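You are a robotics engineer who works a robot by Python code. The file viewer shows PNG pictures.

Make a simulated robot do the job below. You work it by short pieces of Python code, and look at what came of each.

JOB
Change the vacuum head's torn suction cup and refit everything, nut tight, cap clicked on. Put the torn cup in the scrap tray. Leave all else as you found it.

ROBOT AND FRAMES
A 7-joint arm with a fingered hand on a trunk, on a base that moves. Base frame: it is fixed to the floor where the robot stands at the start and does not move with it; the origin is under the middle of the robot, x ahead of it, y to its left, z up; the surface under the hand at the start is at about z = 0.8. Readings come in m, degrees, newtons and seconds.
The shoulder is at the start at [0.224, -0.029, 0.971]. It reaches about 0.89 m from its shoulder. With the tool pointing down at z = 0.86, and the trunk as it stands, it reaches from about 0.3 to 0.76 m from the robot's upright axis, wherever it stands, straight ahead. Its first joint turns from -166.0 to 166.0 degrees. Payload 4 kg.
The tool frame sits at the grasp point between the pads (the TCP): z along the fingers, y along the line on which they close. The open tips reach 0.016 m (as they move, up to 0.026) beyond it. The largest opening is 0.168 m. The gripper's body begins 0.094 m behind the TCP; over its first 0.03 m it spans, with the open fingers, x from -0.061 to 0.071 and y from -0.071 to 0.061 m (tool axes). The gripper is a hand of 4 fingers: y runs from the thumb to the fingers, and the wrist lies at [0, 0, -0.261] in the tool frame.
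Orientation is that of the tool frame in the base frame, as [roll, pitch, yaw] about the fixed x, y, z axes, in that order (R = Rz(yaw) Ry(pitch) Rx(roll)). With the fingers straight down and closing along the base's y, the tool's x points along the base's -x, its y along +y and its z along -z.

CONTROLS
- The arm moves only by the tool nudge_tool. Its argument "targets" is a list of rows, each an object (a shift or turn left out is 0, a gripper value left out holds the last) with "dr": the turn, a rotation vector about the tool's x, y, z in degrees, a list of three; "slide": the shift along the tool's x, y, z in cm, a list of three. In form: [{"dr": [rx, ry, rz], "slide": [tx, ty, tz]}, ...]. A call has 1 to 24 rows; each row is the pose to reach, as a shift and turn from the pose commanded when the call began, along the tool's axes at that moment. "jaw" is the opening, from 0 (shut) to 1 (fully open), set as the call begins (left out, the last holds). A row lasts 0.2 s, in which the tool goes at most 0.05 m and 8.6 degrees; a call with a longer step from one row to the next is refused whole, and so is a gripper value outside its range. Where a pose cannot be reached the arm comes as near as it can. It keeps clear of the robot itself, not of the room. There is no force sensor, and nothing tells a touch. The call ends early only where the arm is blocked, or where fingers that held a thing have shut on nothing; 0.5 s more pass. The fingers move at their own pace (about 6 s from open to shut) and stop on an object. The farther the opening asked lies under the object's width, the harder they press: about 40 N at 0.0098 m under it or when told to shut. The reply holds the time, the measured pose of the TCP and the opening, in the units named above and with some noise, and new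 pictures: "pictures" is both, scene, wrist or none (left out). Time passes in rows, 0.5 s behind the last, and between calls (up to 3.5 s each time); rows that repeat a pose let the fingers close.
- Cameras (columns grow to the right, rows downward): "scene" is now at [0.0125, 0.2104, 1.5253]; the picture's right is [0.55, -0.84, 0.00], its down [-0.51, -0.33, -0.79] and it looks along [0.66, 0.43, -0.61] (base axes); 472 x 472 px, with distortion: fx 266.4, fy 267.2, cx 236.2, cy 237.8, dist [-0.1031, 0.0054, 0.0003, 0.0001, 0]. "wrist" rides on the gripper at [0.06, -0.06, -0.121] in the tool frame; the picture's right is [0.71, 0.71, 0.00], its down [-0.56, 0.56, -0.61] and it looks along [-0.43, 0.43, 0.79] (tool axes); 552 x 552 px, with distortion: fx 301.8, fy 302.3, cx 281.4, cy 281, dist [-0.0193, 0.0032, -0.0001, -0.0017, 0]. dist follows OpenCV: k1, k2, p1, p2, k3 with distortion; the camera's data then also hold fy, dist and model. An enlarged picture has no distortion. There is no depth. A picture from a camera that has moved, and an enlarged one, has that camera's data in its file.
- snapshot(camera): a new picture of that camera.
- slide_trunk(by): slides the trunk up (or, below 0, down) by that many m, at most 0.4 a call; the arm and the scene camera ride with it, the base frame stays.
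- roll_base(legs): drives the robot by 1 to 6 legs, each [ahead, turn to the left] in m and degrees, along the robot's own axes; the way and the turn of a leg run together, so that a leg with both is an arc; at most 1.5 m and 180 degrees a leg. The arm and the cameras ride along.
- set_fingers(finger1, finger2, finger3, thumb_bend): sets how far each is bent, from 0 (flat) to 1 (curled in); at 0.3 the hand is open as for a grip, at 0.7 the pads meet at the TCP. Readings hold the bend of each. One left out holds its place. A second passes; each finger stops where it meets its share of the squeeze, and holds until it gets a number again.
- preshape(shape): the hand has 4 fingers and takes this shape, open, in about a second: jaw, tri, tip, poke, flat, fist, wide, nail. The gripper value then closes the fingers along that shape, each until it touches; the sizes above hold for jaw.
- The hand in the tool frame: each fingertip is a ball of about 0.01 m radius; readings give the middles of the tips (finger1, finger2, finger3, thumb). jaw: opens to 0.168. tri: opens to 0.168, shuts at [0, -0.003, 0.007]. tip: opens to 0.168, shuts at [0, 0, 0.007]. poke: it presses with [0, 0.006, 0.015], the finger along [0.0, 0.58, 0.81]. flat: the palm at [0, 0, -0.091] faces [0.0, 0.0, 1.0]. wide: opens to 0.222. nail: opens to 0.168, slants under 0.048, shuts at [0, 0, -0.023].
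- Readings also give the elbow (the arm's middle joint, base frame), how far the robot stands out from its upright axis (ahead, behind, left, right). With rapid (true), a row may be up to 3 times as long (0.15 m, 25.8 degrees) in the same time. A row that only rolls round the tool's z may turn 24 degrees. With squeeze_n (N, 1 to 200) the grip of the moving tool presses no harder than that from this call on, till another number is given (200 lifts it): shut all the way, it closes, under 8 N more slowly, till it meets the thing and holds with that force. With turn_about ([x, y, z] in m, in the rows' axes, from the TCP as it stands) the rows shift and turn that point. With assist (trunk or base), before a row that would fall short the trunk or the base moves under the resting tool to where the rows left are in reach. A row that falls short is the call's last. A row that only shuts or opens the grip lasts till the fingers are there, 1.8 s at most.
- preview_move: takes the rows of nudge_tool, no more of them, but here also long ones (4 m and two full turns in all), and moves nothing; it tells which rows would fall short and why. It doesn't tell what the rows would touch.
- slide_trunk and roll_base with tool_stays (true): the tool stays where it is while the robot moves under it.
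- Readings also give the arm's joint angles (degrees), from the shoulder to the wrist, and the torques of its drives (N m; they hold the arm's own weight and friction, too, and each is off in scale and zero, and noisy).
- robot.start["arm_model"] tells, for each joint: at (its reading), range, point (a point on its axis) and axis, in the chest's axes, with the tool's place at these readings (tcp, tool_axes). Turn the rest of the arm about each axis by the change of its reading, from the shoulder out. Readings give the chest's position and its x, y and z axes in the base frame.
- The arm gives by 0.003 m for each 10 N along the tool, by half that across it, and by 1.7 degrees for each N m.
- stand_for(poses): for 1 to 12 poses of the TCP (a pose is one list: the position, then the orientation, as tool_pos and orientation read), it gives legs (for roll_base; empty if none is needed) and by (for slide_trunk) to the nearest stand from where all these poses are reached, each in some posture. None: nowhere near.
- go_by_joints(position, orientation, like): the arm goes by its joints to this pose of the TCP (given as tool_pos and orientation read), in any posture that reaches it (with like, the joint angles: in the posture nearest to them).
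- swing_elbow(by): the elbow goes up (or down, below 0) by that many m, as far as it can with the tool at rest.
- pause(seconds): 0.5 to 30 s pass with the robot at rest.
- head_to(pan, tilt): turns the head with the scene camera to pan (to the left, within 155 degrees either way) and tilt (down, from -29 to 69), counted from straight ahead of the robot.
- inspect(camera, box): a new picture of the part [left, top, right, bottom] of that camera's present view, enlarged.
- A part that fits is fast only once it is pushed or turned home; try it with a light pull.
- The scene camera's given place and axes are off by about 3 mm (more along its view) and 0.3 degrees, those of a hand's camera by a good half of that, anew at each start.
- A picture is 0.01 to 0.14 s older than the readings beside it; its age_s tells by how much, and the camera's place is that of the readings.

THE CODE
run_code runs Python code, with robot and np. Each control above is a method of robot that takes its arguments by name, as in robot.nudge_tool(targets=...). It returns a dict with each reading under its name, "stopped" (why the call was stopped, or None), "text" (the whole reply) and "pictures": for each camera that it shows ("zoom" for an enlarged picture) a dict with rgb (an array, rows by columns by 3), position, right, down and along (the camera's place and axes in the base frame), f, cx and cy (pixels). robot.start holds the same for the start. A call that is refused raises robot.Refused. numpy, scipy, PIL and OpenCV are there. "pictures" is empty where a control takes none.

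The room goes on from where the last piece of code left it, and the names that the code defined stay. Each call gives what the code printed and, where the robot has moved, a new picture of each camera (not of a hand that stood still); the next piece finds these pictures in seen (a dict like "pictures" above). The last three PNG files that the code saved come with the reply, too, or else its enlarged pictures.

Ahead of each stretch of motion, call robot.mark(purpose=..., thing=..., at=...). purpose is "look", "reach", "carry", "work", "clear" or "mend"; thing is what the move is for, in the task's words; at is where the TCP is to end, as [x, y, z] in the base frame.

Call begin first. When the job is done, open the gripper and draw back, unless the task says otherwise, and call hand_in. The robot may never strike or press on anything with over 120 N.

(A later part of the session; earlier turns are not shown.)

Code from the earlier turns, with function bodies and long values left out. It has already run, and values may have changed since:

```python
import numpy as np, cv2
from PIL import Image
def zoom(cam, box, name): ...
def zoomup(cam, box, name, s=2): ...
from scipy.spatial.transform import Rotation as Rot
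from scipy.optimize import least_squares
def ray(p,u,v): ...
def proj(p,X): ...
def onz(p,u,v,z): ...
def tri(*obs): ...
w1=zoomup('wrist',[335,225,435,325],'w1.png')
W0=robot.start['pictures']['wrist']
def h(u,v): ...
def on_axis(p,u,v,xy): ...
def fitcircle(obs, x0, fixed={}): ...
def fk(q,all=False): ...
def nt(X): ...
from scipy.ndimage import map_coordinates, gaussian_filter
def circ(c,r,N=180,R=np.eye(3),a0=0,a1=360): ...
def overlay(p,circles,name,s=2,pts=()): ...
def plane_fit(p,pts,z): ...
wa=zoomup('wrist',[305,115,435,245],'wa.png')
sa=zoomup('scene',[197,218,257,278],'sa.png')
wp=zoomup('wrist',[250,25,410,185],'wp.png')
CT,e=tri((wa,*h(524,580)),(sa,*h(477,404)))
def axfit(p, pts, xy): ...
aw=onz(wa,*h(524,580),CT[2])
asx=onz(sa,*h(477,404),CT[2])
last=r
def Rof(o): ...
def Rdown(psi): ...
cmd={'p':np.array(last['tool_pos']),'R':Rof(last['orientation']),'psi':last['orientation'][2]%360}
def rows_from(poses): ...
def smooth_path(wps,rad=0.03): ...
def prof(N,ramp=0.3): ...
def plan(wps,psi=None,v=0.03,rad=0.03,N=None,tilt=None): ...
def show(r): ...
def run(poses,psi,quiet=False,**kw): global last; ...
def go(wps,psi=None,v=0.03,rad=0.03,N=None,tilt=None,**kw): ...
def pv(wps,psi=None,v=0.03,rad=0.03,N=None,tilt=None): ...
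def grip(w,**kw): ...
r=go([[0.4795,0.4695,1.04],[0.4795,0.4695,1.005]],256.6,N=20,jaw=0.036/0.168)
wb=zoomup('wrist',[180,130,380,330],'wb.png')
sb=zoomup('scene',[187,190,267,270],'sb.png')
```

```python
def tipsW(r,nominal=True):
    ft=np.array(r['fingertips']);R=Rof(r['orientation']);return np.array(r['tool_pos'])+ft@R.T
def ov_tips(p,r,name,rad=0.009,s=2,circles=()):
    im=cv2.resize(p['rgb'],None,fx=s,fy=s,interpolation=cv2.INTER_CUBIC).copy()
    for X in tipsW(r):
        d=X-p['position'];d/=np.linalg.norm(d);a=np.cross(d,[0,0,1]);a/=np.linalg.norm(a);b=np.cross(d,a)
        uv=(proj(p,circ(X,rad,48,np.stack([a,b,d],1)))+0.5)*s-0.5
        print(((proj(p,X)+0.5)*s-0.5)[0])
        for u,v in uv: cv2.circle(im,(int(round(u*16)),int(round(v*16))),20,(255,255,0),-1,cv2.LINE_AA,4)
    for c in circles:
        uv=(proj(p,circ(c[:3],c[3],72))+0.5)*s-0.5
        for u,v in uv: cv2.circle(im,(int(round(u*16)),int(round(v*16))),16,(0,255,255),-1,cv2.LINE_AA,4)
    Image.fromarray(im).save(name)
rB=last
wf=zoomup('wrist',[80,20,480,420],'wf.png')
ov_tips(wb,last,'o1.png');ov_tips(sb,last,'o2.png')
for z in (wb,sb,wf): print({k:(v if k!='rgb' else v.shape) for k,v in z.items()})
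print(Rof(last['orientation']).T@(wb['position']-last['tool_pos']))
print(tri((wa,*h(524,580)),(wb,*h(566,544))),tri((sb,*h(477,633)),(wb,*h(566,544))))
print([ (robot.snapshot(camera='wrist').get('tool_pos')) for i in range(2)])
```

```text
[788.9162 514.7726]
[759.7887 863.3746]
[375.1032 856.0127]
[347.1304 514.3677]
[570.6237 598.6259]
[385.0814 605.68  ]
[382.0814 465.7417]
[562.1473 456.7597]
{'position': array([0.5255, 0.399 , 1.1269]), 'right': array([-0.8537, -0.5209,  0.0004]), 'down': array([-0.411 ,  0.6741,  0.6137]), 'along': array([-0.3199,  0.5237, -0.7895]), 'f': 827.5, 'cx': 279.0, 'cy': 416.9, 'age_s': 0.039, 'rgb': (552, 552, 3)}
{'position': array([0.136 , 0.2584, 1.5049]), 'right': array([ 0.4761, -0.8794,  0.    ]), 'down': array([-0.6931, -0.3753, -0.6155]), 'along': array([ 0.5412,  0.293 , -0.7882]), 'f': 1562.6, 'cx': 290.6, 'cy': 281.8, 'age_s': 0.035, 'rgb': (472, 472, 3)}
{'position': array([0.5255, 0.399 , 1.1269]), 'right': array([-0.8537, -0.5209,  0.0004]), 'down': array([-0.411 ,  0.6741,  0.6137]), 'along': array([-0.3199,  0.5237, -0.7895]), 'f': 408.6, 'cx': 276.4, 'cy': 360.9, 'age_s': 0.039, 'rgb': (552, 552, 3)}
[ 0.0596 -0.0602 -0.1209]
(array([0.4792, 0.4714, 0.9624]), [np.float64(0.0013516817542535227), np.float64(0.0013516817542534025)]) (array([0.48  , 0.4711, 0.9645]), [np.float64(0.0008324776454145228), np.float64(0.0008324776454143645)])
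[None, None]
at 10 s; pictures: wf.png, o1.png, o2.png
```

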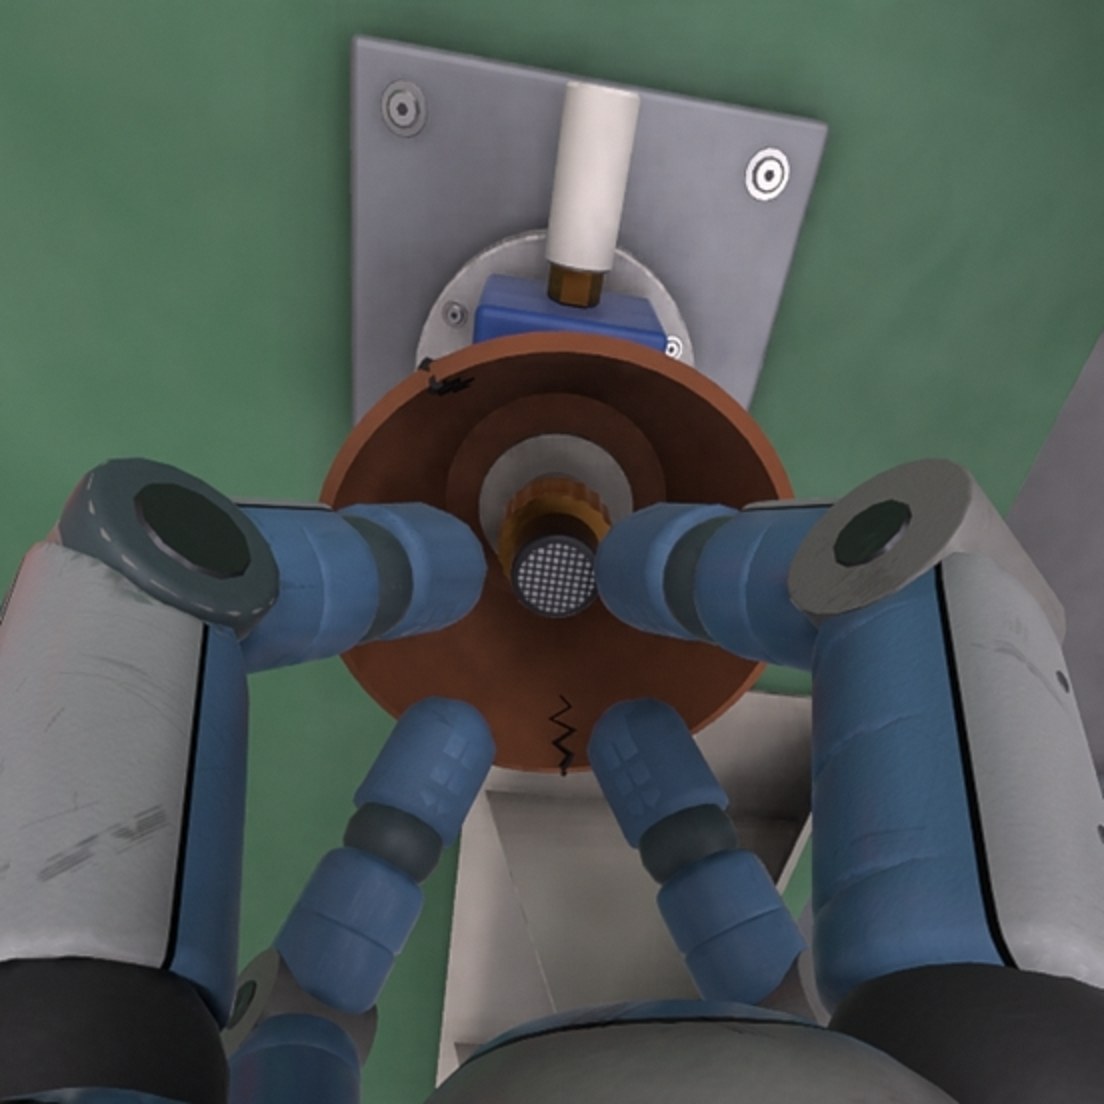

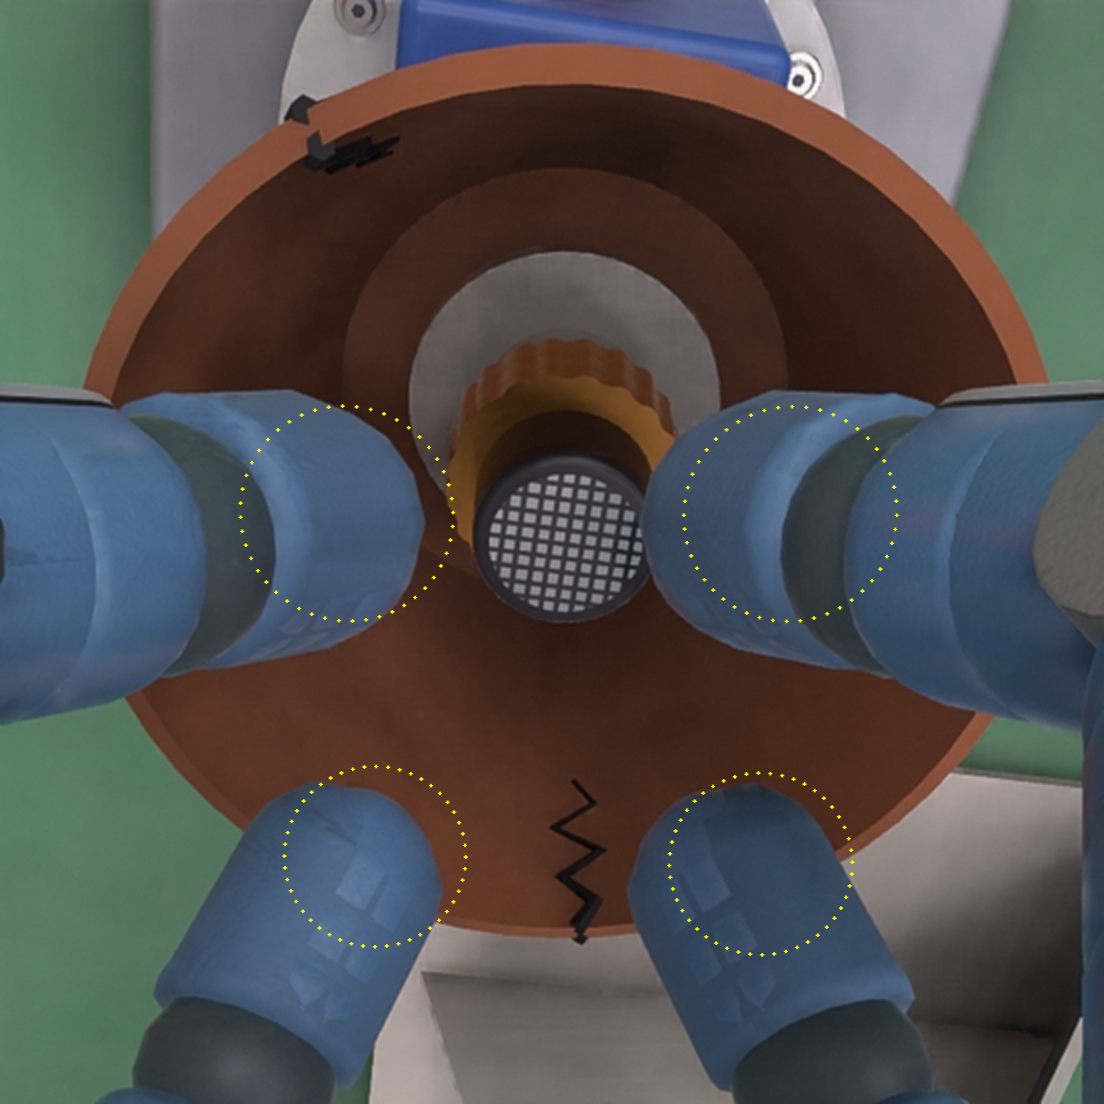

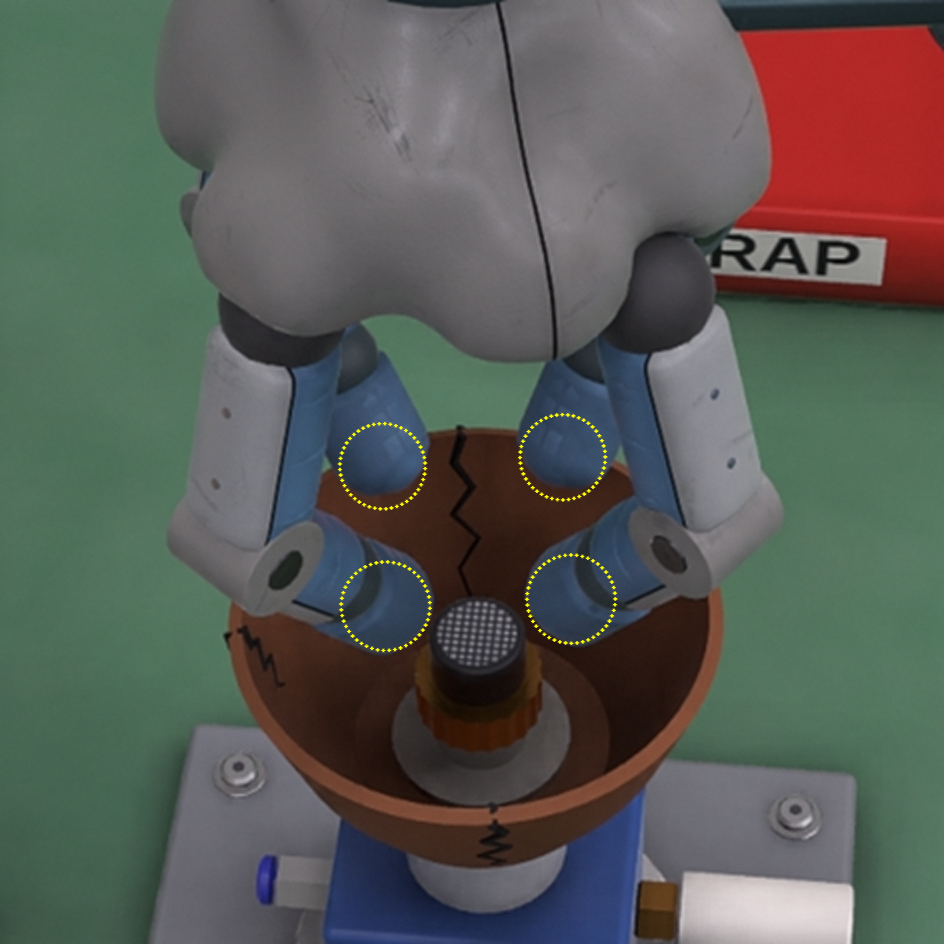

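```python
CAMP=np.array([0.06,-0.06,-0.121])
_al=np.array([-0.4337,0.4337,0.7898]);_al/=np.linalg.norm(_al);_ri=np.array([1,1,0])/np.sqrt(2);_dn=np.cross(_al,_ri)
CAMR=np.stack([_ri,_dn,_al],1);print(CAMR.T)
def camR(p):
    M=np.stack([p['right'],p['down'],p['along']],1);U,_,Vt=np.linalg.svd(M);return U@Vt
def tool_of(p):
    R=camR(p)@CAMR.T;return p['position']-R@CAMP,R
def withpose(p,pos,R):
    q=dict(p);q['position']=pos;q['right'],q['down'],q['along']=R.T;return q
def adj(p,d):
    R=camR(p);return withpose(p,p['position']+R@d[:3],R@Rot.from_rotvec(d[3:]).as_matrix())
def wcam(p,T,R,d): return adj(withpose(p,T+R@CAMP,R@CAMR),d)
for p in (W0,wa,wb): T,R=tool_of(p);print(T,Rot.from_matrix(R).as_euler('xyz',degrees=True))
names=['FR','NR','FL','ff','fn','cap']
X0=np.array([[0.5616,0.4257,0.812],[0.4539,0.3795,0.812],[0.505,0.563,0.812],[0.52,0.465,0.825],[0.455,0.44,0.825],[0.48,0.471,0.963]])
wobs=[(0,w1,'FR',272,781),(0,w1,'NR',667,249),
 (1,wp,'FR',167,712),(1,wp,'NR',686,233),(1,wp,'ff',420,878),(1,wp,'fn',752,603),(1,wa,'cap',524,580),(1,wa,'ff',56,320),
 (2,wf,'FR',402,109),(2,wf,'NR',769,175),(2,wb,'ff',358,11),(2,wb,'fn',801,80),(2,wb,'cap',566,544)]
sobs=[(sb,'FR',795,809),(sb,'FL',238,766),(sb,'cap',477.5,633),(sa,'FR',901,638),(sa,'FL',158,581),(sa,'cap',477,404)]
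base=[tool_of(p) for p in (W0,wa,wb)]
def res(x,verbose=False):
    dw=x[:6];ds=x[6:12];X=dict(zip(names,x[12:30].reshape(6,3)));dp=x[30:48].reshape(3,6);kr,kz,kw,br,bz=x[48:53]
    out=[dw[:3]/0.002,dw[3:]/np.radians(0.2),ds[:3]/[0.003,0.003,0.005],ds[3:]/np.radians(0.3),(dp[:,:3]/0.0007).ravel(),(dp[:,3:]/np.radians(0.06)).ravel()]
    TR=[(T+d[:3],Rot.from_rotvec(d[3:]).as_matrix()@R) for (T,R),d in zip(base,dp)]
    o=[]
    for i,p,nm,u,v in wobs: o.append((proj(wcam(p,*TR[i],dw),X[nm])[0]-h(u,v))/0.6)
    for p,nm,u,v in sobs: o.append((proj(adj(p,ds),X[nm])[0]-h(u,v))/0.6)
    T,R=TR[2]
    for p,P,u,v,sg in [(wf,[kr,-kw,kz],872,533,1),(wf,[-kr,-kw,kz],244,997,1),(wf,[kw,-kr,kz],193,528,6),(wb,[-br,0,bz],234,1075,[1,6]),(wb,[0,br,bz],833,1075,[1,6]),
        (wb,[0.0268,0,0.0073],755,515,[3,6]),(wb,[0,-0.0268,0.0073],312,515,[3,6]),(wb,[0,0.0268,0.0073],727,868,[3,8]),(wb,[-0.0268,0,0.0073],342,868,[3,8])]:
        o.append((proj(wcam(p,T,R,dw),T+R@np.array(P))[0]-h(u,v))/np.array(sg))
    for P,u,v,sg in [([kr,kw,kz],668,552,0.7),([kw,kr,kz],285,570,0.7),([0.0268,0,0.0073],572,596,[1.5,3]),([0,0.0268,0.0073],387,603,[1.5,3]),([-0.0268,0,0.0073],383,457,[1.5,4]),([0,-0.0268,0.0073],564,450,[1.5,4])]:
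        o.append((proj(adj(sb,ds),T+R@np.array(P))[0]-h(u,v))/np.array(sg))
    if verbose: print(np.round(np.array(o).T,1))
    return np.concatenate(out+o)
x0=np.r_[np.zeros(12),X0.ravel(),np.zeros(18),0.055,-0.035,0.013,0.037,-0.007]
sol=least_squares(res,x0,x_scale=0.001);x=sol.x;res(x,True)
sd=np.sqrt(np.diag(np.linalg.inv(sol.jac.T@sol.jac)))
DW=x[:6].copy();DS=x[6:12].copy();XW=dict(zip(names,x[12:30].reshape(6,3)))
print('dw',DW[:3],np.degrees(DW[3:]),'sd',sd[:3]);print('ds',DS[:3],np.degrees(DS[3:]));print(XW);print(sd[27:30]);print(x[30:48].reshape(3,6));print(x[48:],sd[48:])
Tt=base[2][0]+x[42:45];print('tool',Tt,'cap-tool',XW['cap']-Tt)
```

```text
[[ 0.7071  0.7071  0.    ]
 [-0.5585  0.5585 -0.6134]
 [-0.4337  0.4337  0.7898]]
[0.4621 0.1139 1.1267] [ 179.9782   -0.0264 -179.9839]
[0.553  0.4296 1.1265] [ 179.956     0.074  -151.4733]
[0.4812 0.4715 1.0059] [ 179.9654    0.002  -103.6105]
[[ 0.1 -0.2 -0.1  0.   0.3  0.6 -0.5  0.1 -0.3  0.2 -0.3 -0.2  0.7 -0.1 -0.2 -0.8  0.3  0.2 -0.3 -0.2  1.1 -0.1 -0.3 -0.3 -0.7  0.2 -0.6  0.8  0.1  0.6  0.3
   0.1  0.4 -0.2]
 [ 0.3  0.  -0.1 -0.   0.   0.3 -0.1 -0.1  0.2  0.3 -0.1 -0.5 -0.3  0.2  0.1 -0.   0.4 -0.1 -0.6 -0.5  1.3  0.2 -0.1  0.   0.5  0.5 -0.4 -0.4  0.3  0.2 -0.8
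  -0.5  0.  -0.1]]
dw [ 0.0022 -0.0001 -0.0016] [-0.2375  0.0492 -0.1109] sd [0.0003 0.0005 0.0009]
ds [ 0.0004 -0.0006 -0.0008] [-0.2122 -0.1428  0.3161]
{'FR': array([0.5596, 0.4263, 0.8163]), 'NR': array([0.4528, 0.3805, 0.8159]), 'FL': array([0.1337, 0.2559, 1.5107]), 'ff': array([0.5197, 0.4665, 0.8279]), 'fn': array([0.4519, 0.436 , 0.8328]), 'cap': array([0.4771, 0.4704, 0.9645])}
[0.0005 0.0006 0.001 ]
[[ 0.0005  0.0003  0.0004  0.0005 -0.0005 -0.0002]
 [ 0.0001  0.0001 -0.0002  0.0002  0.0005 -0.0002]
 [-0.0007 -0.0005 -0.0003 -0.0004 -0.0005  0.0001]]
[ 0.0598 -0.0429  0.0097  0.04   -0.0132] [0.0003 0.0008 0.0003 0.0004 0.0015]
tool [0.4806 0.471  1.0057] cap-tool [-0.0034 -0.0006 -0.0411]
at 10 s; pictures: none, as the robot has not moved
```

```python
def W(p): return adj(p,DW)
def S(p): return adj(p,DS)
wbc=wcam(wb,Tt,Rot.from_rotvec(x[45:48]).as_matrix()@base[2][1],DW)
AX=XW['cap'].copy()
print('rim out',axfit(wbc,[(575,42),(86,385),(1047,382),(560,938),(250,150),(880,148),(200,790),(900,825)],AX))
print('rim in',axfit(wbc,[(575,84),(116,392),(1015,382)],AX))
print('floor',axfit(wbc,[(565,167),(342,370),(788,370)],AX))
print('flange',axfit(wbc,[(565,251),(409,395),(720,392)],AX))
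print('nut top',axfit(wbc,[(570,374),(446,485),(675,440)],AX))
print('nut bot',axfit(wbc,[(570,338),(465,395),(664,393)],AX))
print('cap bot',axfit(wbc,[(565,410),(490,450),(640,450)],AX))
robot.mark(purpose="reach",thing="cap",at=[0.4771,0.4704,0.9685])
r=go([cmd['p']+[-0.0034,-0.0006,-0.02],cmd['p']+[-0.0034,-0.0006,-0.0371]],N=7,jaw=0.030/0.168)
wc=zoomup('wrist',[180,160,380,360],'wc.png')
sc_=zoomup('scene',[187,200,267,280],'sc.png')
print(tool_of(wc)[0])
```

```text
rim out (array([0.9711, 0.0522]), np.float64(0.00020775233830456105))
rim in (array([0.9717, 0.0492]), np.float64(4.825735998598148e-05))
floor (array([0.9251, 0.0287]), np.float64(8.380548338804155e-05))
flange (array([0.9281, 0.0198]), np.float64(0.00013282211136194443))
nut top (array([0.9513, 0.0139]), np.float64(8.950802369817227e-05))
nut bot (array([0.94  , 0.0137]), np.float64(0.00010104030418738224))
cap bot (array([0.9519, 0.01  ]), np.float64(0.00012525201280983735))
t 12.3 stopped None pos [0.4766, 0.4695, 0.9664] ori [-180.0, -0.1, -103.5] cmd [0.4761 0.4689 0.9679] 256.6 w 0.0303
  tips [[0.024, -0.0001, 0.0068], [0.0006, 0.0248, 0.0069], [-0.0245, 0.0001, 0.0059], [0.0002, -0.0234, 0.0074]] bend [0.63, 0.63, 0.63, 0.63]
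  q [9.4, -57.5, -5.2, 119.9, -0.1, 65.3, -89.7] tau [0.63, -0.41, -7.79, -5.41, 0.0, -0.08, 0.01] chest [0.2001, 0.1085, 1.0496]
[0.4755 0.4705 0.9667]
at 12 s; pictures: scene, wrist, wc.png, sc.png
```

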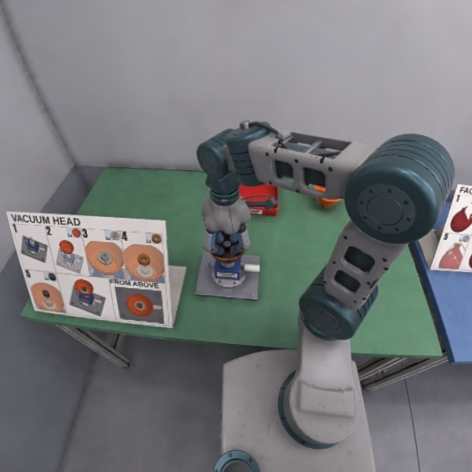

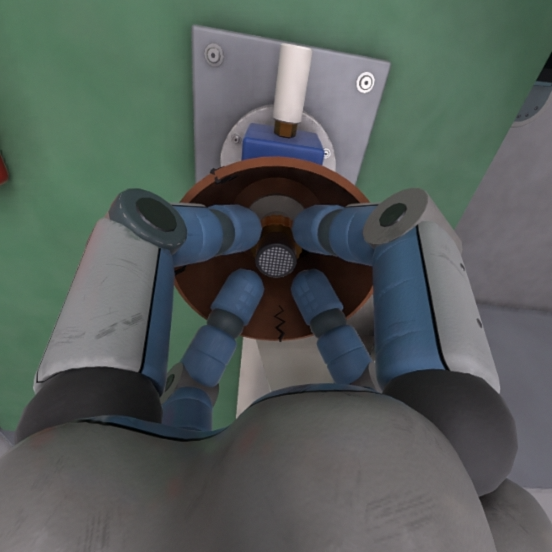

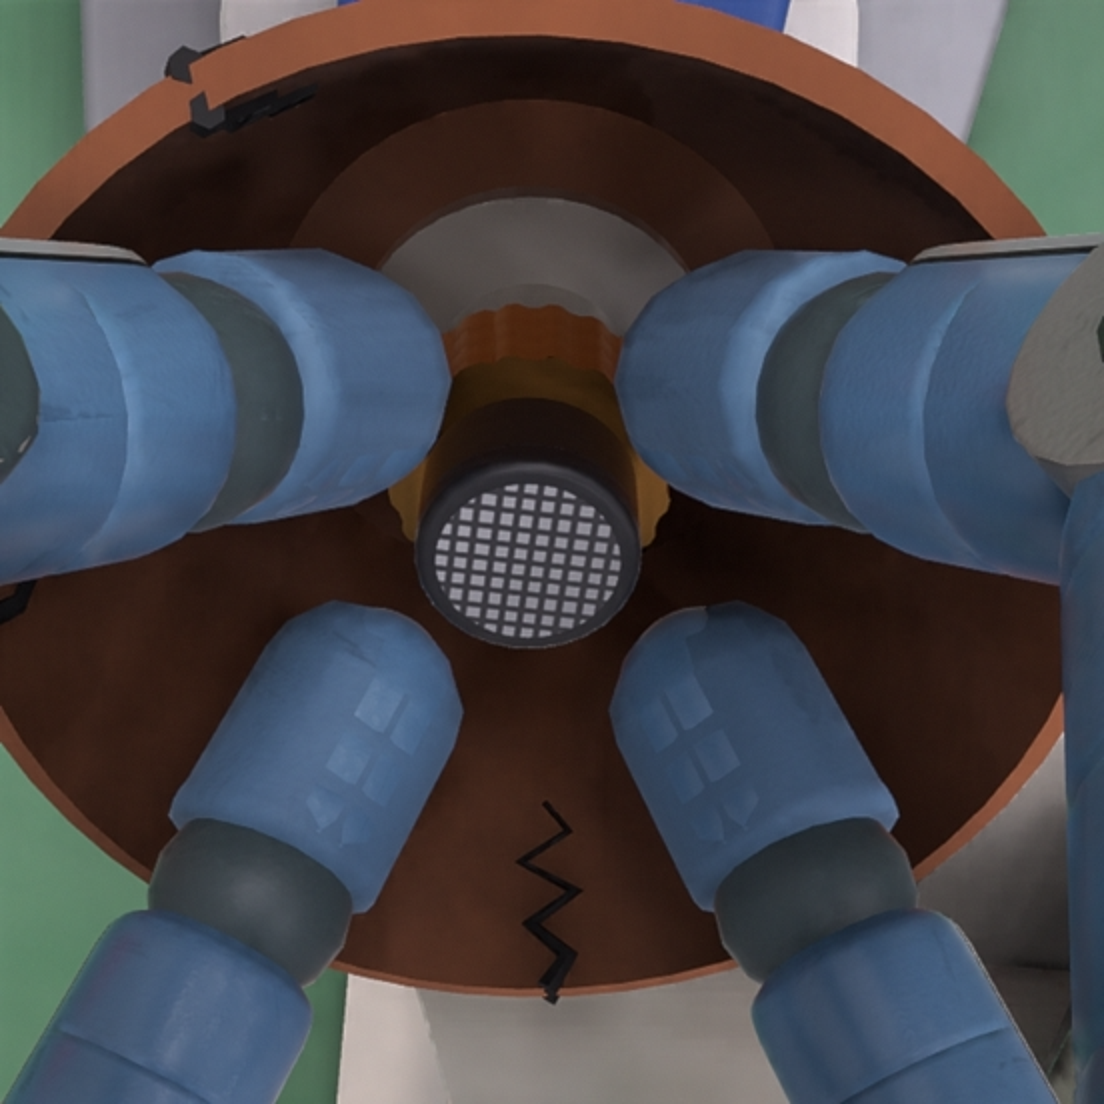

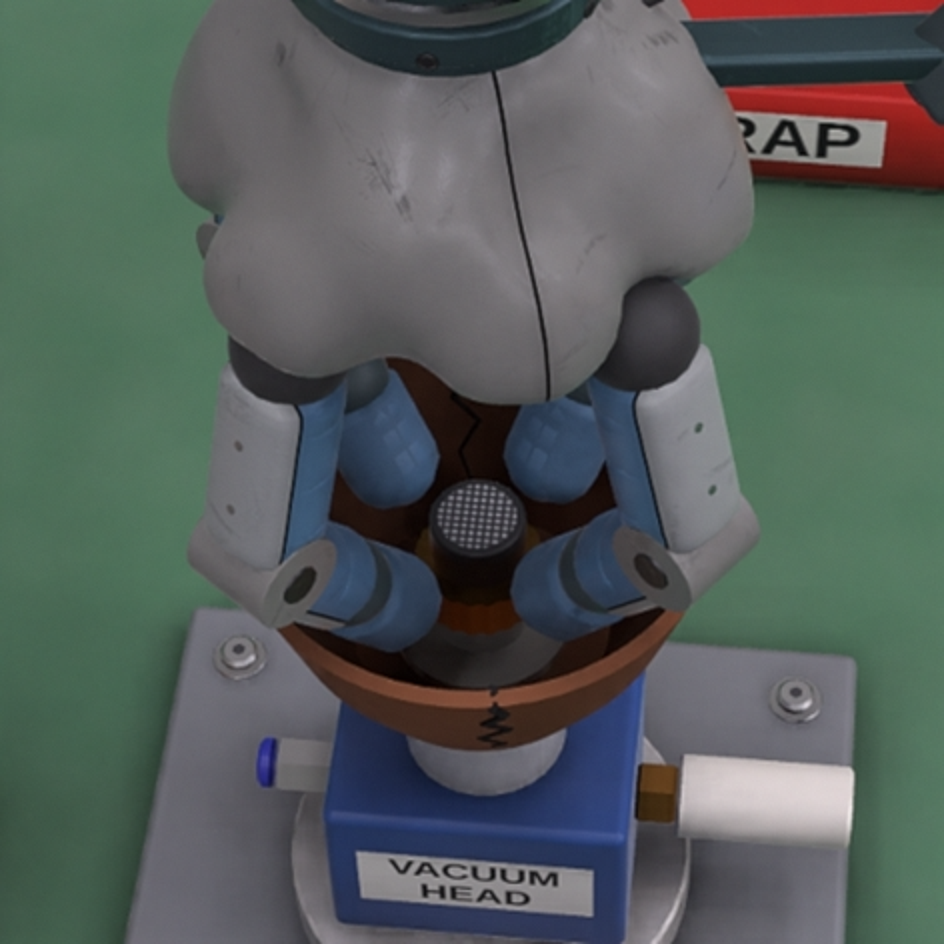

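```python
from scipy import ndimage as ndi
def zoom_at(cam,uv,size):
    Wd=552 if cam=='wrist' else 472
    l=int(round(min(max(uv[0]-size/2,0),Wd-size)));tp=int(round(min(max(uv[1]-size/2,0),Wd-size)))
    return robot.inspect(camera=cam,box=[l,tp,l+size,tp+size])['pictures']['zoom']
def snap(cam): return robot.snapshot(camera=cam)['pictures'][cam]
def darkblob(p,uv,rpx,search):
    g=p['rgb'].astype(float).mean(2)
    d=gaussian_filter(g,rpx*1.3)-gaussian_filter(g,rpx*0.55)
    yy,xx=np.mgrid[:g.shape[0],:g.shape[1]]
    m=(xx-uv[0])**2+(yy-uv[1])**2<search**2
    if not m.any(): return None
    i=np.argmax(np.where(m,d,-1e9));cy,cx=np.unravel_index(i,g.shape)
    for _ in range(3):
        rr=np.hypot(xx-cx,yy-cy);lo=np.median(g[rr<rpx*0.5]);hi=np.median(g[(rr>rpx*1.3)&(rr<rpx*1.7)])
        if hi-lo<10: return None
        w=np.clip(((hi+lo)/2-g)/((hi-lo)*0.5)+0.5,0,1)*(rr<rpx*1.45)
        cx,cy=(w*xx).sum()/w.sum(),(w*yy).sum()/w.sum()
    return cx,cy,hi-lo,w.sum()/(np.pi*rpx**2)
def screws(which=('FR','NR','ff','fn'),save=None):
    f=snap('wrist');out=[];tiles=[]
    for nm in which:
        uv=proj(W(f),XW[nm])[0]
        if not(5<uv[0]<547 and 5<uv[1]<547): continue
        p=zoom_at('wrist',uv,92);uv=proj(W(p),XW[nm])[0];dep=(XW[nm]-p['position'])@p['along']
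        rpx=(0.0015 if nm.isupper() else 0.0011)*p['f']/dep
        b=darkblob(p,uv,rpx,0.0035*p['f']/dep)
        if b is None or not 0.45<b[3]<1.4: print(nm,'no',b);continue
        out.append((p,nm,b[0],b[1]))
        im=p['rgb'].copy();cv2.drawMarker(im,(int(round(b[0])),int(round(b[1]))),(255,0,0),cv2.MARKER_CROSS,5,1)
        tiles.append(cv2.getRectSubPix(im,(120,120),(float(b[0]),float(b[1]))))
    if save and tiles: Image.fromarray(cv2.resize(np.hstack(tiles),None,fx=2,fy=2)).save(save)
    return f,out
f,ob=screws(save='scr.png');print([(o[1:]) for o in ob])
def uh(u,v): return (u+0.25)*2,(v+0.25)*2
wobs2=wobs+[(3,p,nm,*uh(u,v)) for p,nm,u,v in ob]+[(3,wc,'cap',528,563)]
base=[tool_of(p) for p in (W0,wa,wb,wc)]
def res(x,verbose=False):
    dw=x[:6];ds=x[6:12];X=dict(zip(names,x[12:30].reshape(6,3)));kr,kz,kw,br,bz,kr2=x[30:36];dp=x[36:].reshape(-1,6)
    out=[dw[:3]/0.002,dw[3:]/np.radians(0.2),ds[:3]/[0.003,0.003,0.005],ds[3:]/np.radians(0.3),(dp[:,:3]/0.0007).ravel(),(dp[:,3:]/np.radians(0.06)).ravel(),
         np.array([X['FL'][2]-X['FR'][2],X['NR'][2]-X['FR'][2],X['ff'][2]-X['fn'][2]])/0.00005, ((X['FL']+X['NR'])/2-X['cap'])[:2]/0.0002,[(X['FL']-X['FR'])@(X['NR']-X['FR'])/0.15/0.0001]]
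    TR=[(T+d[:3],Rot.from_rotvec(d[3:]).as_matrix()@R) for (T,R),d in zip(base,dp)]
    o=[]
    for i,p,nm,u,v in wobs2: o.append((proj(wcam(p,*TR[i],dw),X[nm])[0]-h(u,v))/0.5)
    for p,nm,u,v in sobs: o.append((proj(adj(p,ds),X[nm])[0]-h(u,v))/0.5)
    T,R=TR[2]
    for p,P,u,v,sg in [(wf,[kr,-kw,kz],872,533,1),(wf,[-kr,-kw,kz],244,997,1),(wf,[kw,-kr,kz],193,528,6),(wb,[-br,0,bz],234,1075,[1,6]),(wb,[0,br,bz],833,1075,[1,6]),
        (wb,[0.0268,0,0.0073],755,515,[3,6]),(wb,[0,-0.0268,0.0073],312,515,[3,6]),(wb,[0,0.0268,0.0073],727,868,[3,8]),(wb,[-0.0268,0,0.0073],342,868,[3,8])]:
        o.append((proj(wcam(p,T,R,dw),T+R@np.array(P))[0]-h(u,v))/np.array(sg))
    for P,u,v,sg in [([kr,kw,kz],668,552,0.7),([kw,kr,kz],285,570,0.7),([0.0268,0,0.0073],572,596,[1.5,3]),([0,0.0268,0.0073],387,603,[1.5,3]),([-0.0268,0,0.0073],383,457,[1.5,4]),([0,-0.0268,0.0073],564,450,[1.5,4])]:
        o.append((proj(adj(sb,ds),T+R@np.array(P))[0]-h(u,v))/np.array(sg))
    T,R=TR[3]
    for P,u,v,sg in [([kr2,kw,kz+0.0003],648,569,0.7),([kw,kr2,kz+0.0003],299,585,0.7)]:
        o.append((proj(adj(sc_,ds),T+R@np.array(P))[0]-h(u,v))/np.array(sg))
    if verbose: print(np.round(np.array(o).T,1))
    return np.concatenate(out+o)
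x0=np.r_[DW,DS,X0.ravel(),0.0598,-0.043,0.0097,0.04,-0.013,0.058,np.zeros(24)]
sol=least_squares(res,x0,x_scale=0.001,loss='soft_l1',f_scale=2);x=sol.x;res(x,True)
DW=x[:6].copy();DS=x[6:12].copy();XW=dict(zip(names,x[12:30].reshape(6,3)))
print('dw',DW[:3],np.degrees(DW[3:]));print('ds',DS[:3],np.degrees(DS[3:]));print(XW);print(x[30:36]);print(x[36:].reshape(-1,6))
Tt=base[3][0]+x[54:57];print('tool',Tt,'cap-tool',XW['cap']-Tt,'prev',base[2][0]+x[48:51])
```

```text
FR no (np.float64(288.34715730196825), np.float64(291.37151337781046), np.float64(70.0), np.float64(1.4621992136935644))
fn no (np.float64(276.0680358832494), np.float64(282.18848817976294), np.float64(157.66666666666669), np.float64(1.4217985480671957))
[('NR', np.float64(281.3670163050865), np.float64(288.83347232733)), ('ff', np.float64(286.3256431747475), np.float64(282.66740300882185))]
[[ 0.1 -0.2 -0.4 -0.4  0.7  0.5 -0.6  0.6 -0.3  0.3  0.7 -0.5  0.3  0.3 -0.7  0.4 -0.1 -0.1 -1.3  0.4  0.5 -0.7 -0.9  0.8  0.1  0.1  0.1 -1.   0.5 -0.8  1.
   0.2  0.2 -0.1 -0.4  0.1 -0.4  1.   0.6]
 [ 0.1  0.2 -0.2  0.2  0.1 -0.2  0.2 -0.1  0.5  0.5  0.  -0.2 -0.4 -0.  -0.2  0.   0.   0.3  0.1  0.1  0.2 -0.6 -0.4  2.1  0.3 -0.   0.   0.8  0.8 -0.3 -0.4
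   1.4 -0.3 -0.7 -0.6 -0.1 -0.1  0.1 -0.6]]
dw [ 0.0021  0.0001 -0.0027] [-0.1316  0.1009 -0.032 ]
ds [-0.0014 -0.001  -0.0011] [-0.2955  0.0065  0.0236]
{'FR': array([0.5587, 0.4251, 0.8173]), 'NR': array([0.4521, 0.3794, 0.8173]), 'FL': array([0.5006, 0.561 , 0.8173]), 'ff': array([0.5188, 0.4644, 0.8323]), 'fn': array([0.4508, 0.4352, 0.8323]), 'cap': array([0.4764, 0.47  , 0.9644])}
[ 0.0601 -0.0434  0.01    0.0403 -0.0131  0.0581]
[[ 0.0009  0.0004  0.0004  0.0005 -0.0006 -0.0004]
 [ 0.0001  0.0002 -0.0002  0.      0.0006  0.0001]
 [-0.0015 -0.0005 -0.0004 -0.0001  0.0007  0.0001]
 [ 0.0002 -0.0001  0.0002 -0.0008 -0.0018 -0.0003]]
tool [0.4757 0.4704 0.9669] cap-tool [ 0.0007 -0.0003 -0.0025] prev [0.4797 0.4709 1.0056]
at 12 s; pictures: scr.png
```

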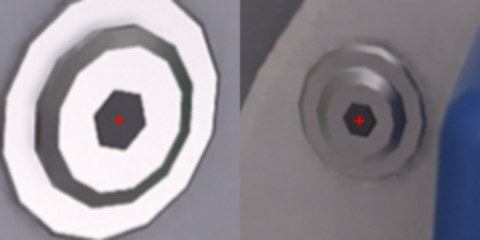

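```python
def screws(which=('FR','NR','FL','NL','ff','fn'),save=None):
    f=snap('wrist');out=[];tiles=[]
    for nm in which:
        uv=proj(W(f),XW[nm])[0]
        if not(5<uv[0]<547 and 5<uv[1]<380): continue
        # hidden by the cup?
        o=f['position'];hid=False
        for zz_,rr_ in [(0.971,0.054),(0.95,0.046),(0.925,0.033),(0.882,0.028)] if CUPON else [(0.882,0.028),(0.91,0.02)]:
            Q=o+(XW[nm]-o)*(zz_-o[2])/(XW[nm][2]-o[2])
            if np.linalg.norm(Q[:2]-AX[:2])<rr_: hid=True
        if hid: continue
        p=zoom_at('wrist',uv,92);uv=proj(W(p),XW[nm])[0];dep=(XW[nm]-p['position'])@p['along']
        rpx=(0.00175 if nm.isupper() else 0.00125)*p['f']/dep
        b=darkblob(p,uv,rpx,0.0035*p['f']/dep)
        if b is None or not 0.55<b[3]<1.35: print(nm,'no',b);continue
        out.append((p,nm,b[0],b[1]))
        im=p['rgb'].copy();cv2.drawMarker(im,(int(round(b[0])),int(round(b[1]))),(255,0,0),cv2.MARKER_CROSS,5,1)
        tiles.append(cv2.getRectSubPix(im,(120,120),(float(b[0]),float(b[1]))))
    if save and tiles: Image.fromarray(cv2.resize(np.hstack(tiles),None,fx=2,fy=2)).save(save)
    return f,out
CUPON=True;AX=XW['cap'].copy();XW['NL']=XW['FL']+XW['NR']-XW['FR']
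def locate(extra=(),save=None):
    f,ob=screws(save=save);T0,R0=tool_of(f)
    def rs(d):
        T=T0+d[:3];R=Rot.from_rotvec(d[3:]).as_matrix()@R0
        o=[d[:3]/0.001,d[3:]/np.radians(0.06)]
        for p,nm,u,v in ob: o.append((proj(wcam(p,T,R,DW),XW[nm])[0]-[u,v])/0.6)
        for p,X,u,v in extra: o.append((proj(wcam(p,T,R,DW),X)[0]-h(u,v))/0.6)
        return np.concatenate(o)
    s=least_squares(rs,np.zeros(6),x_scale=0.001,loss='soft_l1',f_scale=2)
    T=T0+s.x[:3];R=Rot.from_rotvec(s.x[3:]).as_matrix()@R0
    print('located by',[o[1] for o in ob],'T-AX mm',(T-AX)*1000,'T-cmd',(T-cmd['p'])*1000,'T-read',(T-last['tool_pos'])*1000,'tiltz',np.degrees(R[:2,2]),'res',np.round(s.fun[6:],1))
    return T,R
T,R=locate()
robot.mark(purpose="reach",thing="cap",at=[0.4764,0.470,0.967])
p=cmd['p']+[0.0006,-0.0003,0.0003]
r=run([(p,cmd['R'])]*4,cmd['psi'],jaw=0.0,squeeze_n=20)
T,R=locate()
wd=zoomup('wrist',[180,160,380,360],'wd.png')
```

```text
fn no (np.float64(267.27181000147516), np.float64(281.95778138368496), np.float64(144.66666666666669), np.float64(1.4729760948027801))
located by ['FR', 'NR', 'ff'] T-AX mm [-0.3817  0.2022  2.9382] T-cmd [-0.1064  1.3368 -0.6003] T-read [-0.6064  0.7368  0.8997] tiltz [-0.1655  0.0239] res [-0.7 -1.  -0.3  0.6  1.2  0.3]
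t 14.6 stopped None pos [0.4768, 0.4695, 0.9668] ori [-180.0, -0.2, -103.5] cmd [0.4767 0.4686 0.9682] 256.6 w 0.0165
  tips [[0.0162, 0.0004, 0.0059], [-0.0004, 0.0173, 0.0065], [-0.0165, 0.0, 0.0066], [-0.0012, -0.0174, 0.0055]] bend [0.67, 0.67, 0.66, 0.66]
  q [9.4, -57.5, -5.2, 119.9, 0.0, 65.5, -89.9] tau [-0.64, 0.68, -9.12, -7.5, 0.02, -0.92, 0.0] chest [0.2001, 0.1082, 1.0496]
fn no (np.float64(259.32344993356327), np.float64(279.14550394888096), np.float64(116.0), np.float64(1.4694606421578855))
located by ['FR', 'NR', 'ff'] T-AX mm [ 0.0642 -0.754   3.3479] T-cmd [-0.2604  0.6807 -0.4906] T-read [-0.3604 -0.2193  0.9094] tiltz [-0.1036 -0.0611] res [-0.7 -1.1 -0.4  0.7  1.5  0.3]
at 15 s; pictures: scene, wrist, wd.png
```

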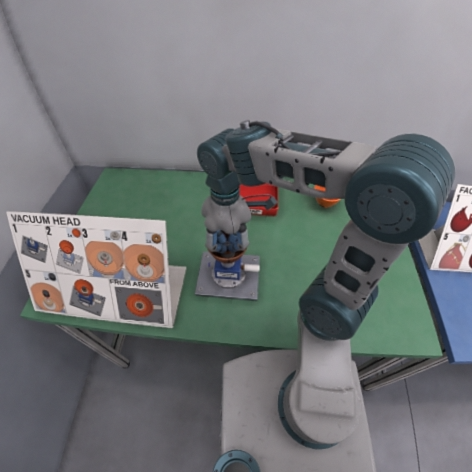

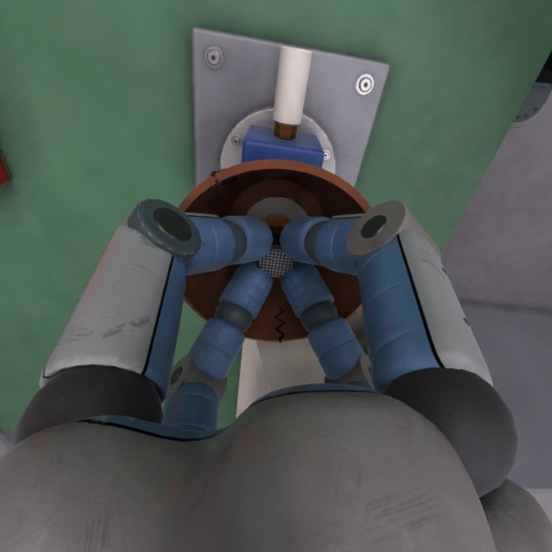

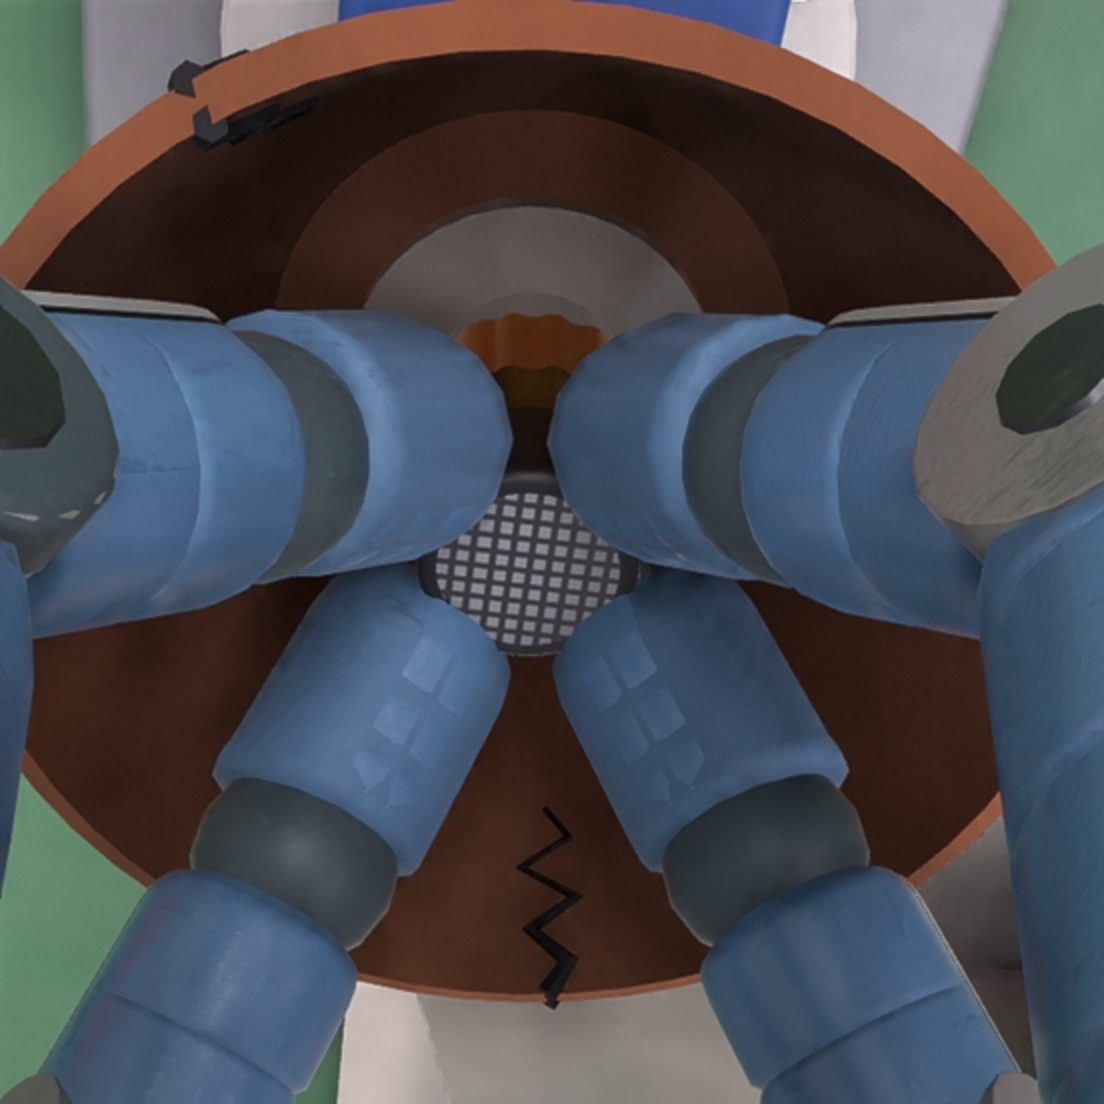

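```python
capGripCmd=cmd['p'].copy();capGripT=T.copy()
robot.mark(purpose="work",thing="cap",at=[0.4764,0.470,1.0])
p0=cmd['p'].copy()
r=run([(p0+[0,0.0004,dz],cmd['R']) for dz in (0.002,0.004,0.007,0.010,0.014,0.019,0.025,0.031,0.035)],cmd['psi'])
T,R=locate()
wd=zoomup('wrist',[180,130,380,330],'wd.png')
sd_=zoomup('scene',[187,190,267,270],'sd.png')
```

```text
t 16.9 stopped None pos [0.4752, 0.4713, 1.0025] ori [-180.0, -0.1, -103.5] cmd [0.4767 0.469  1.0032] 256.6 w 0.0165
  tips [[0.0162, 0.0004, 0.0059], [-0.0004, 0.0173, 0.0065], [-0.0165, 0.0, 0.0066], [0.0006, -0.0159, 0.0063]] bend [0.67, 0.67, 0.66, 0.66]
  q [8.7, -56.6, -7.3, 114.7, -0.1, 72.6, -90.0] tau [-0.04, -0.11, -7.39, -6.06, 0.01, -0.05, 0.0] chest [0.2001, 0.1084, 1.0496]
located by ['FR', 'NR', 'ff'] T-AX mm [-0.2917  0.4905 38.9827] T-cmd [-0.6164  1.5251  0.1442] T-read [ 0.8836 -0.7749  0.8442] tiltz [-0.0587  0.1084] res [-1.2 -0.3 -0.1  0.6  1.5 -0.2]
at 17 s; pictures: scene, wrist, wd.png, sd.png
```

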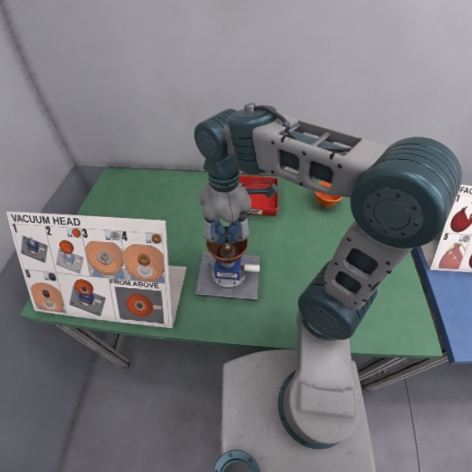

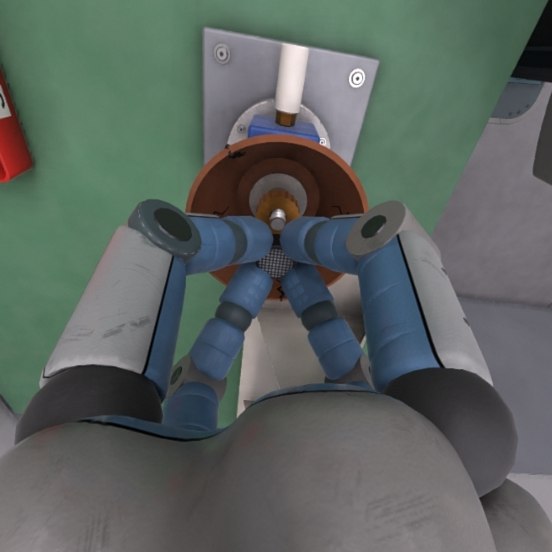

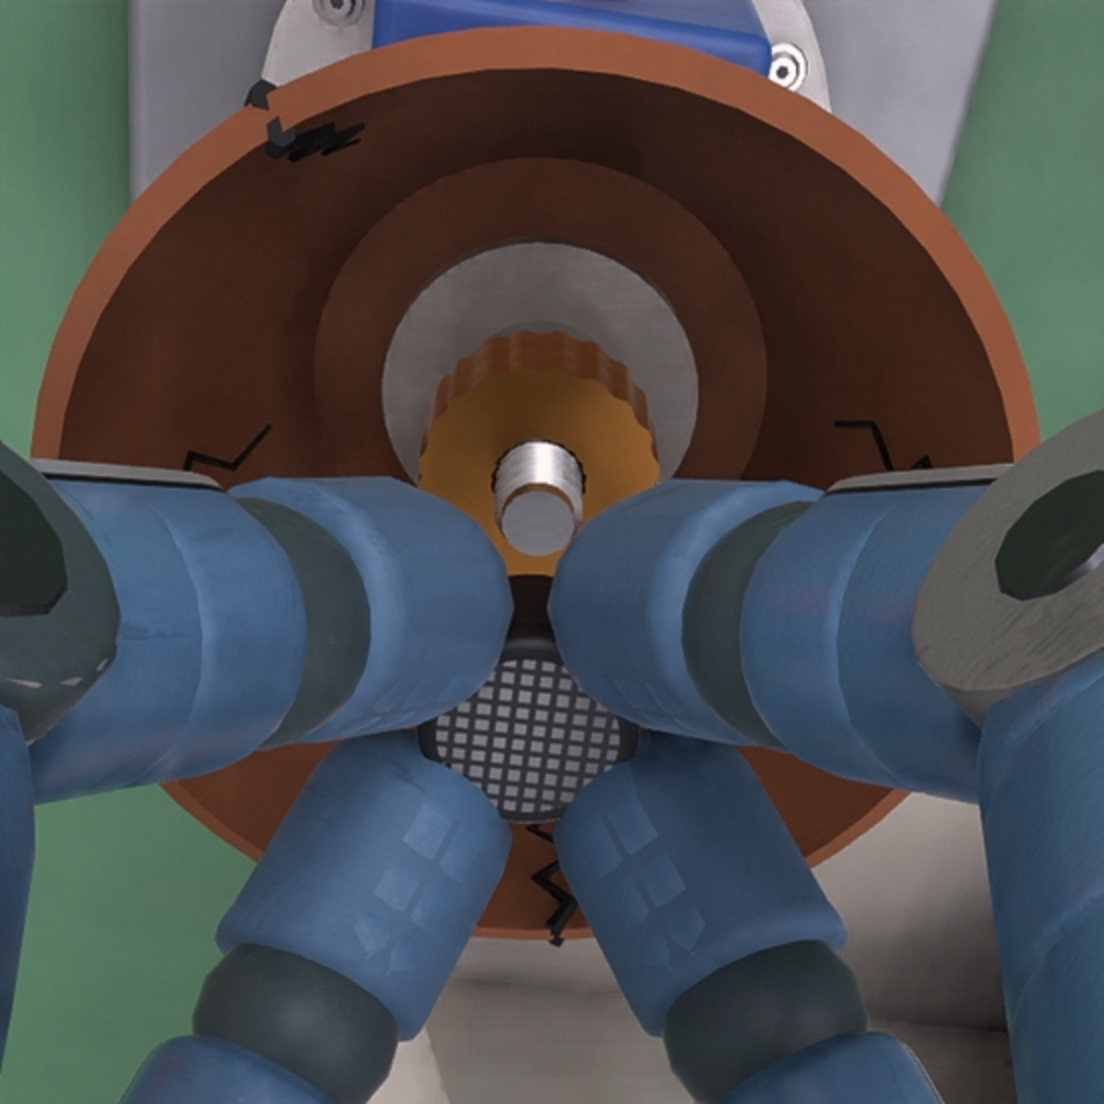

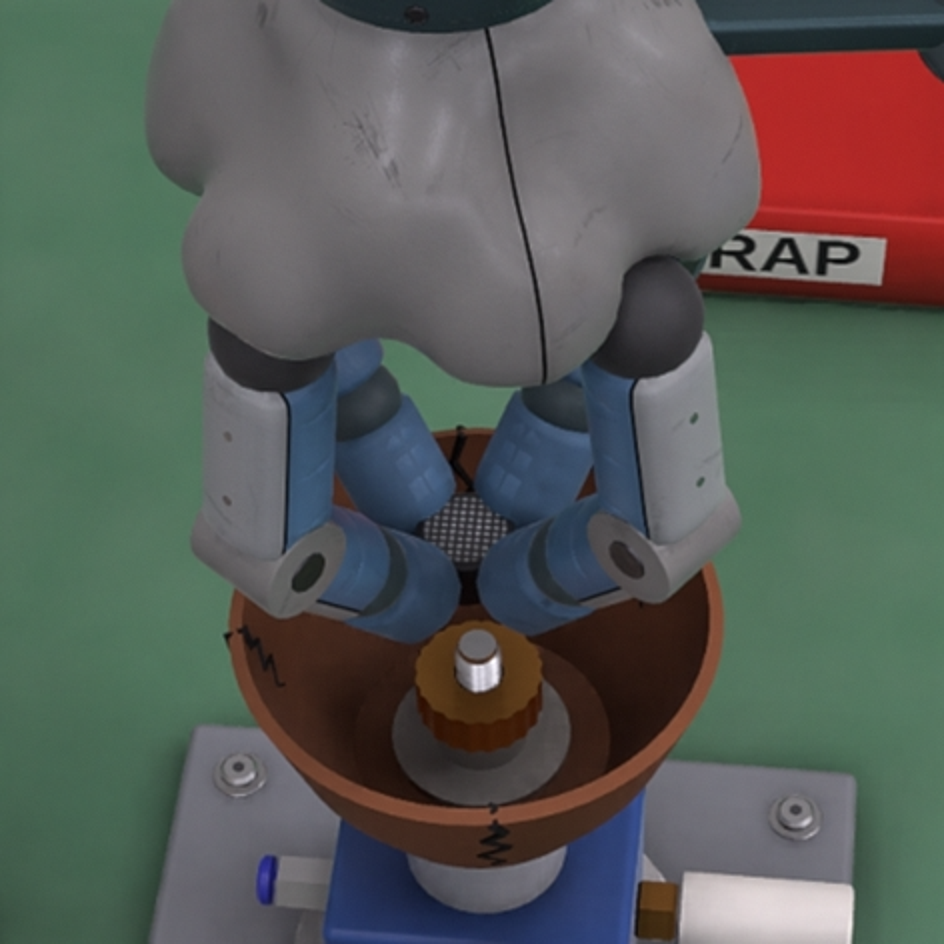

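```python
wdc=wcam(wd,T,R,DW)
print('stud top',tri((wdc,*h(538,524)),(S(sd_),*h(478,645))),on_axis(wdc,*h(538,524),AX))
print('stud top r',axfit(wdc,[(502,524),(575,524),(538,491),(538,557)],AX))
print('nut hole',axfit(wdc,[(494,483),(585,483),(539,440)],AX))
print('nut top',axfit(wdc,[(419,475),(660,475),(545,368)],AX))
print('boss bottom near',on_axis(wdc,*h(540,320),AX[:2]+0.0105*(wdc['position'][:2]-AX[:2])/np.linalg.norm(wdc['position'][:2]-AX[:2])))
sp=zoomup('scene',[190,235,265,310],'sp.png')
wq=zoomup('wrist',[195,10,395,210],'wq.png')
sq=zoomup('scene',[215,120,355,260],'sq.png')
```

```text
stud top (array([0.4763, 0.4699, 0.9604]), [np.float64(0.0001753658571893745), np.float64(0.00017536585718963026)]) [0.4763 0.47   0.9606]
stud top r (array([0.9607, 0.0041]), np.float64(0.00010307503614207711))
nut hole (array([0.9503, 0.0053]), np.float64(0.00014030976463699863))
nut top (array([0.9506, 0.0139]), np.float64(0.00014842131897961888))
boss bottom near [0.4818 0.461  0.9274]
at 17 s; pictures: sp.png, wq.png, sq.png
```

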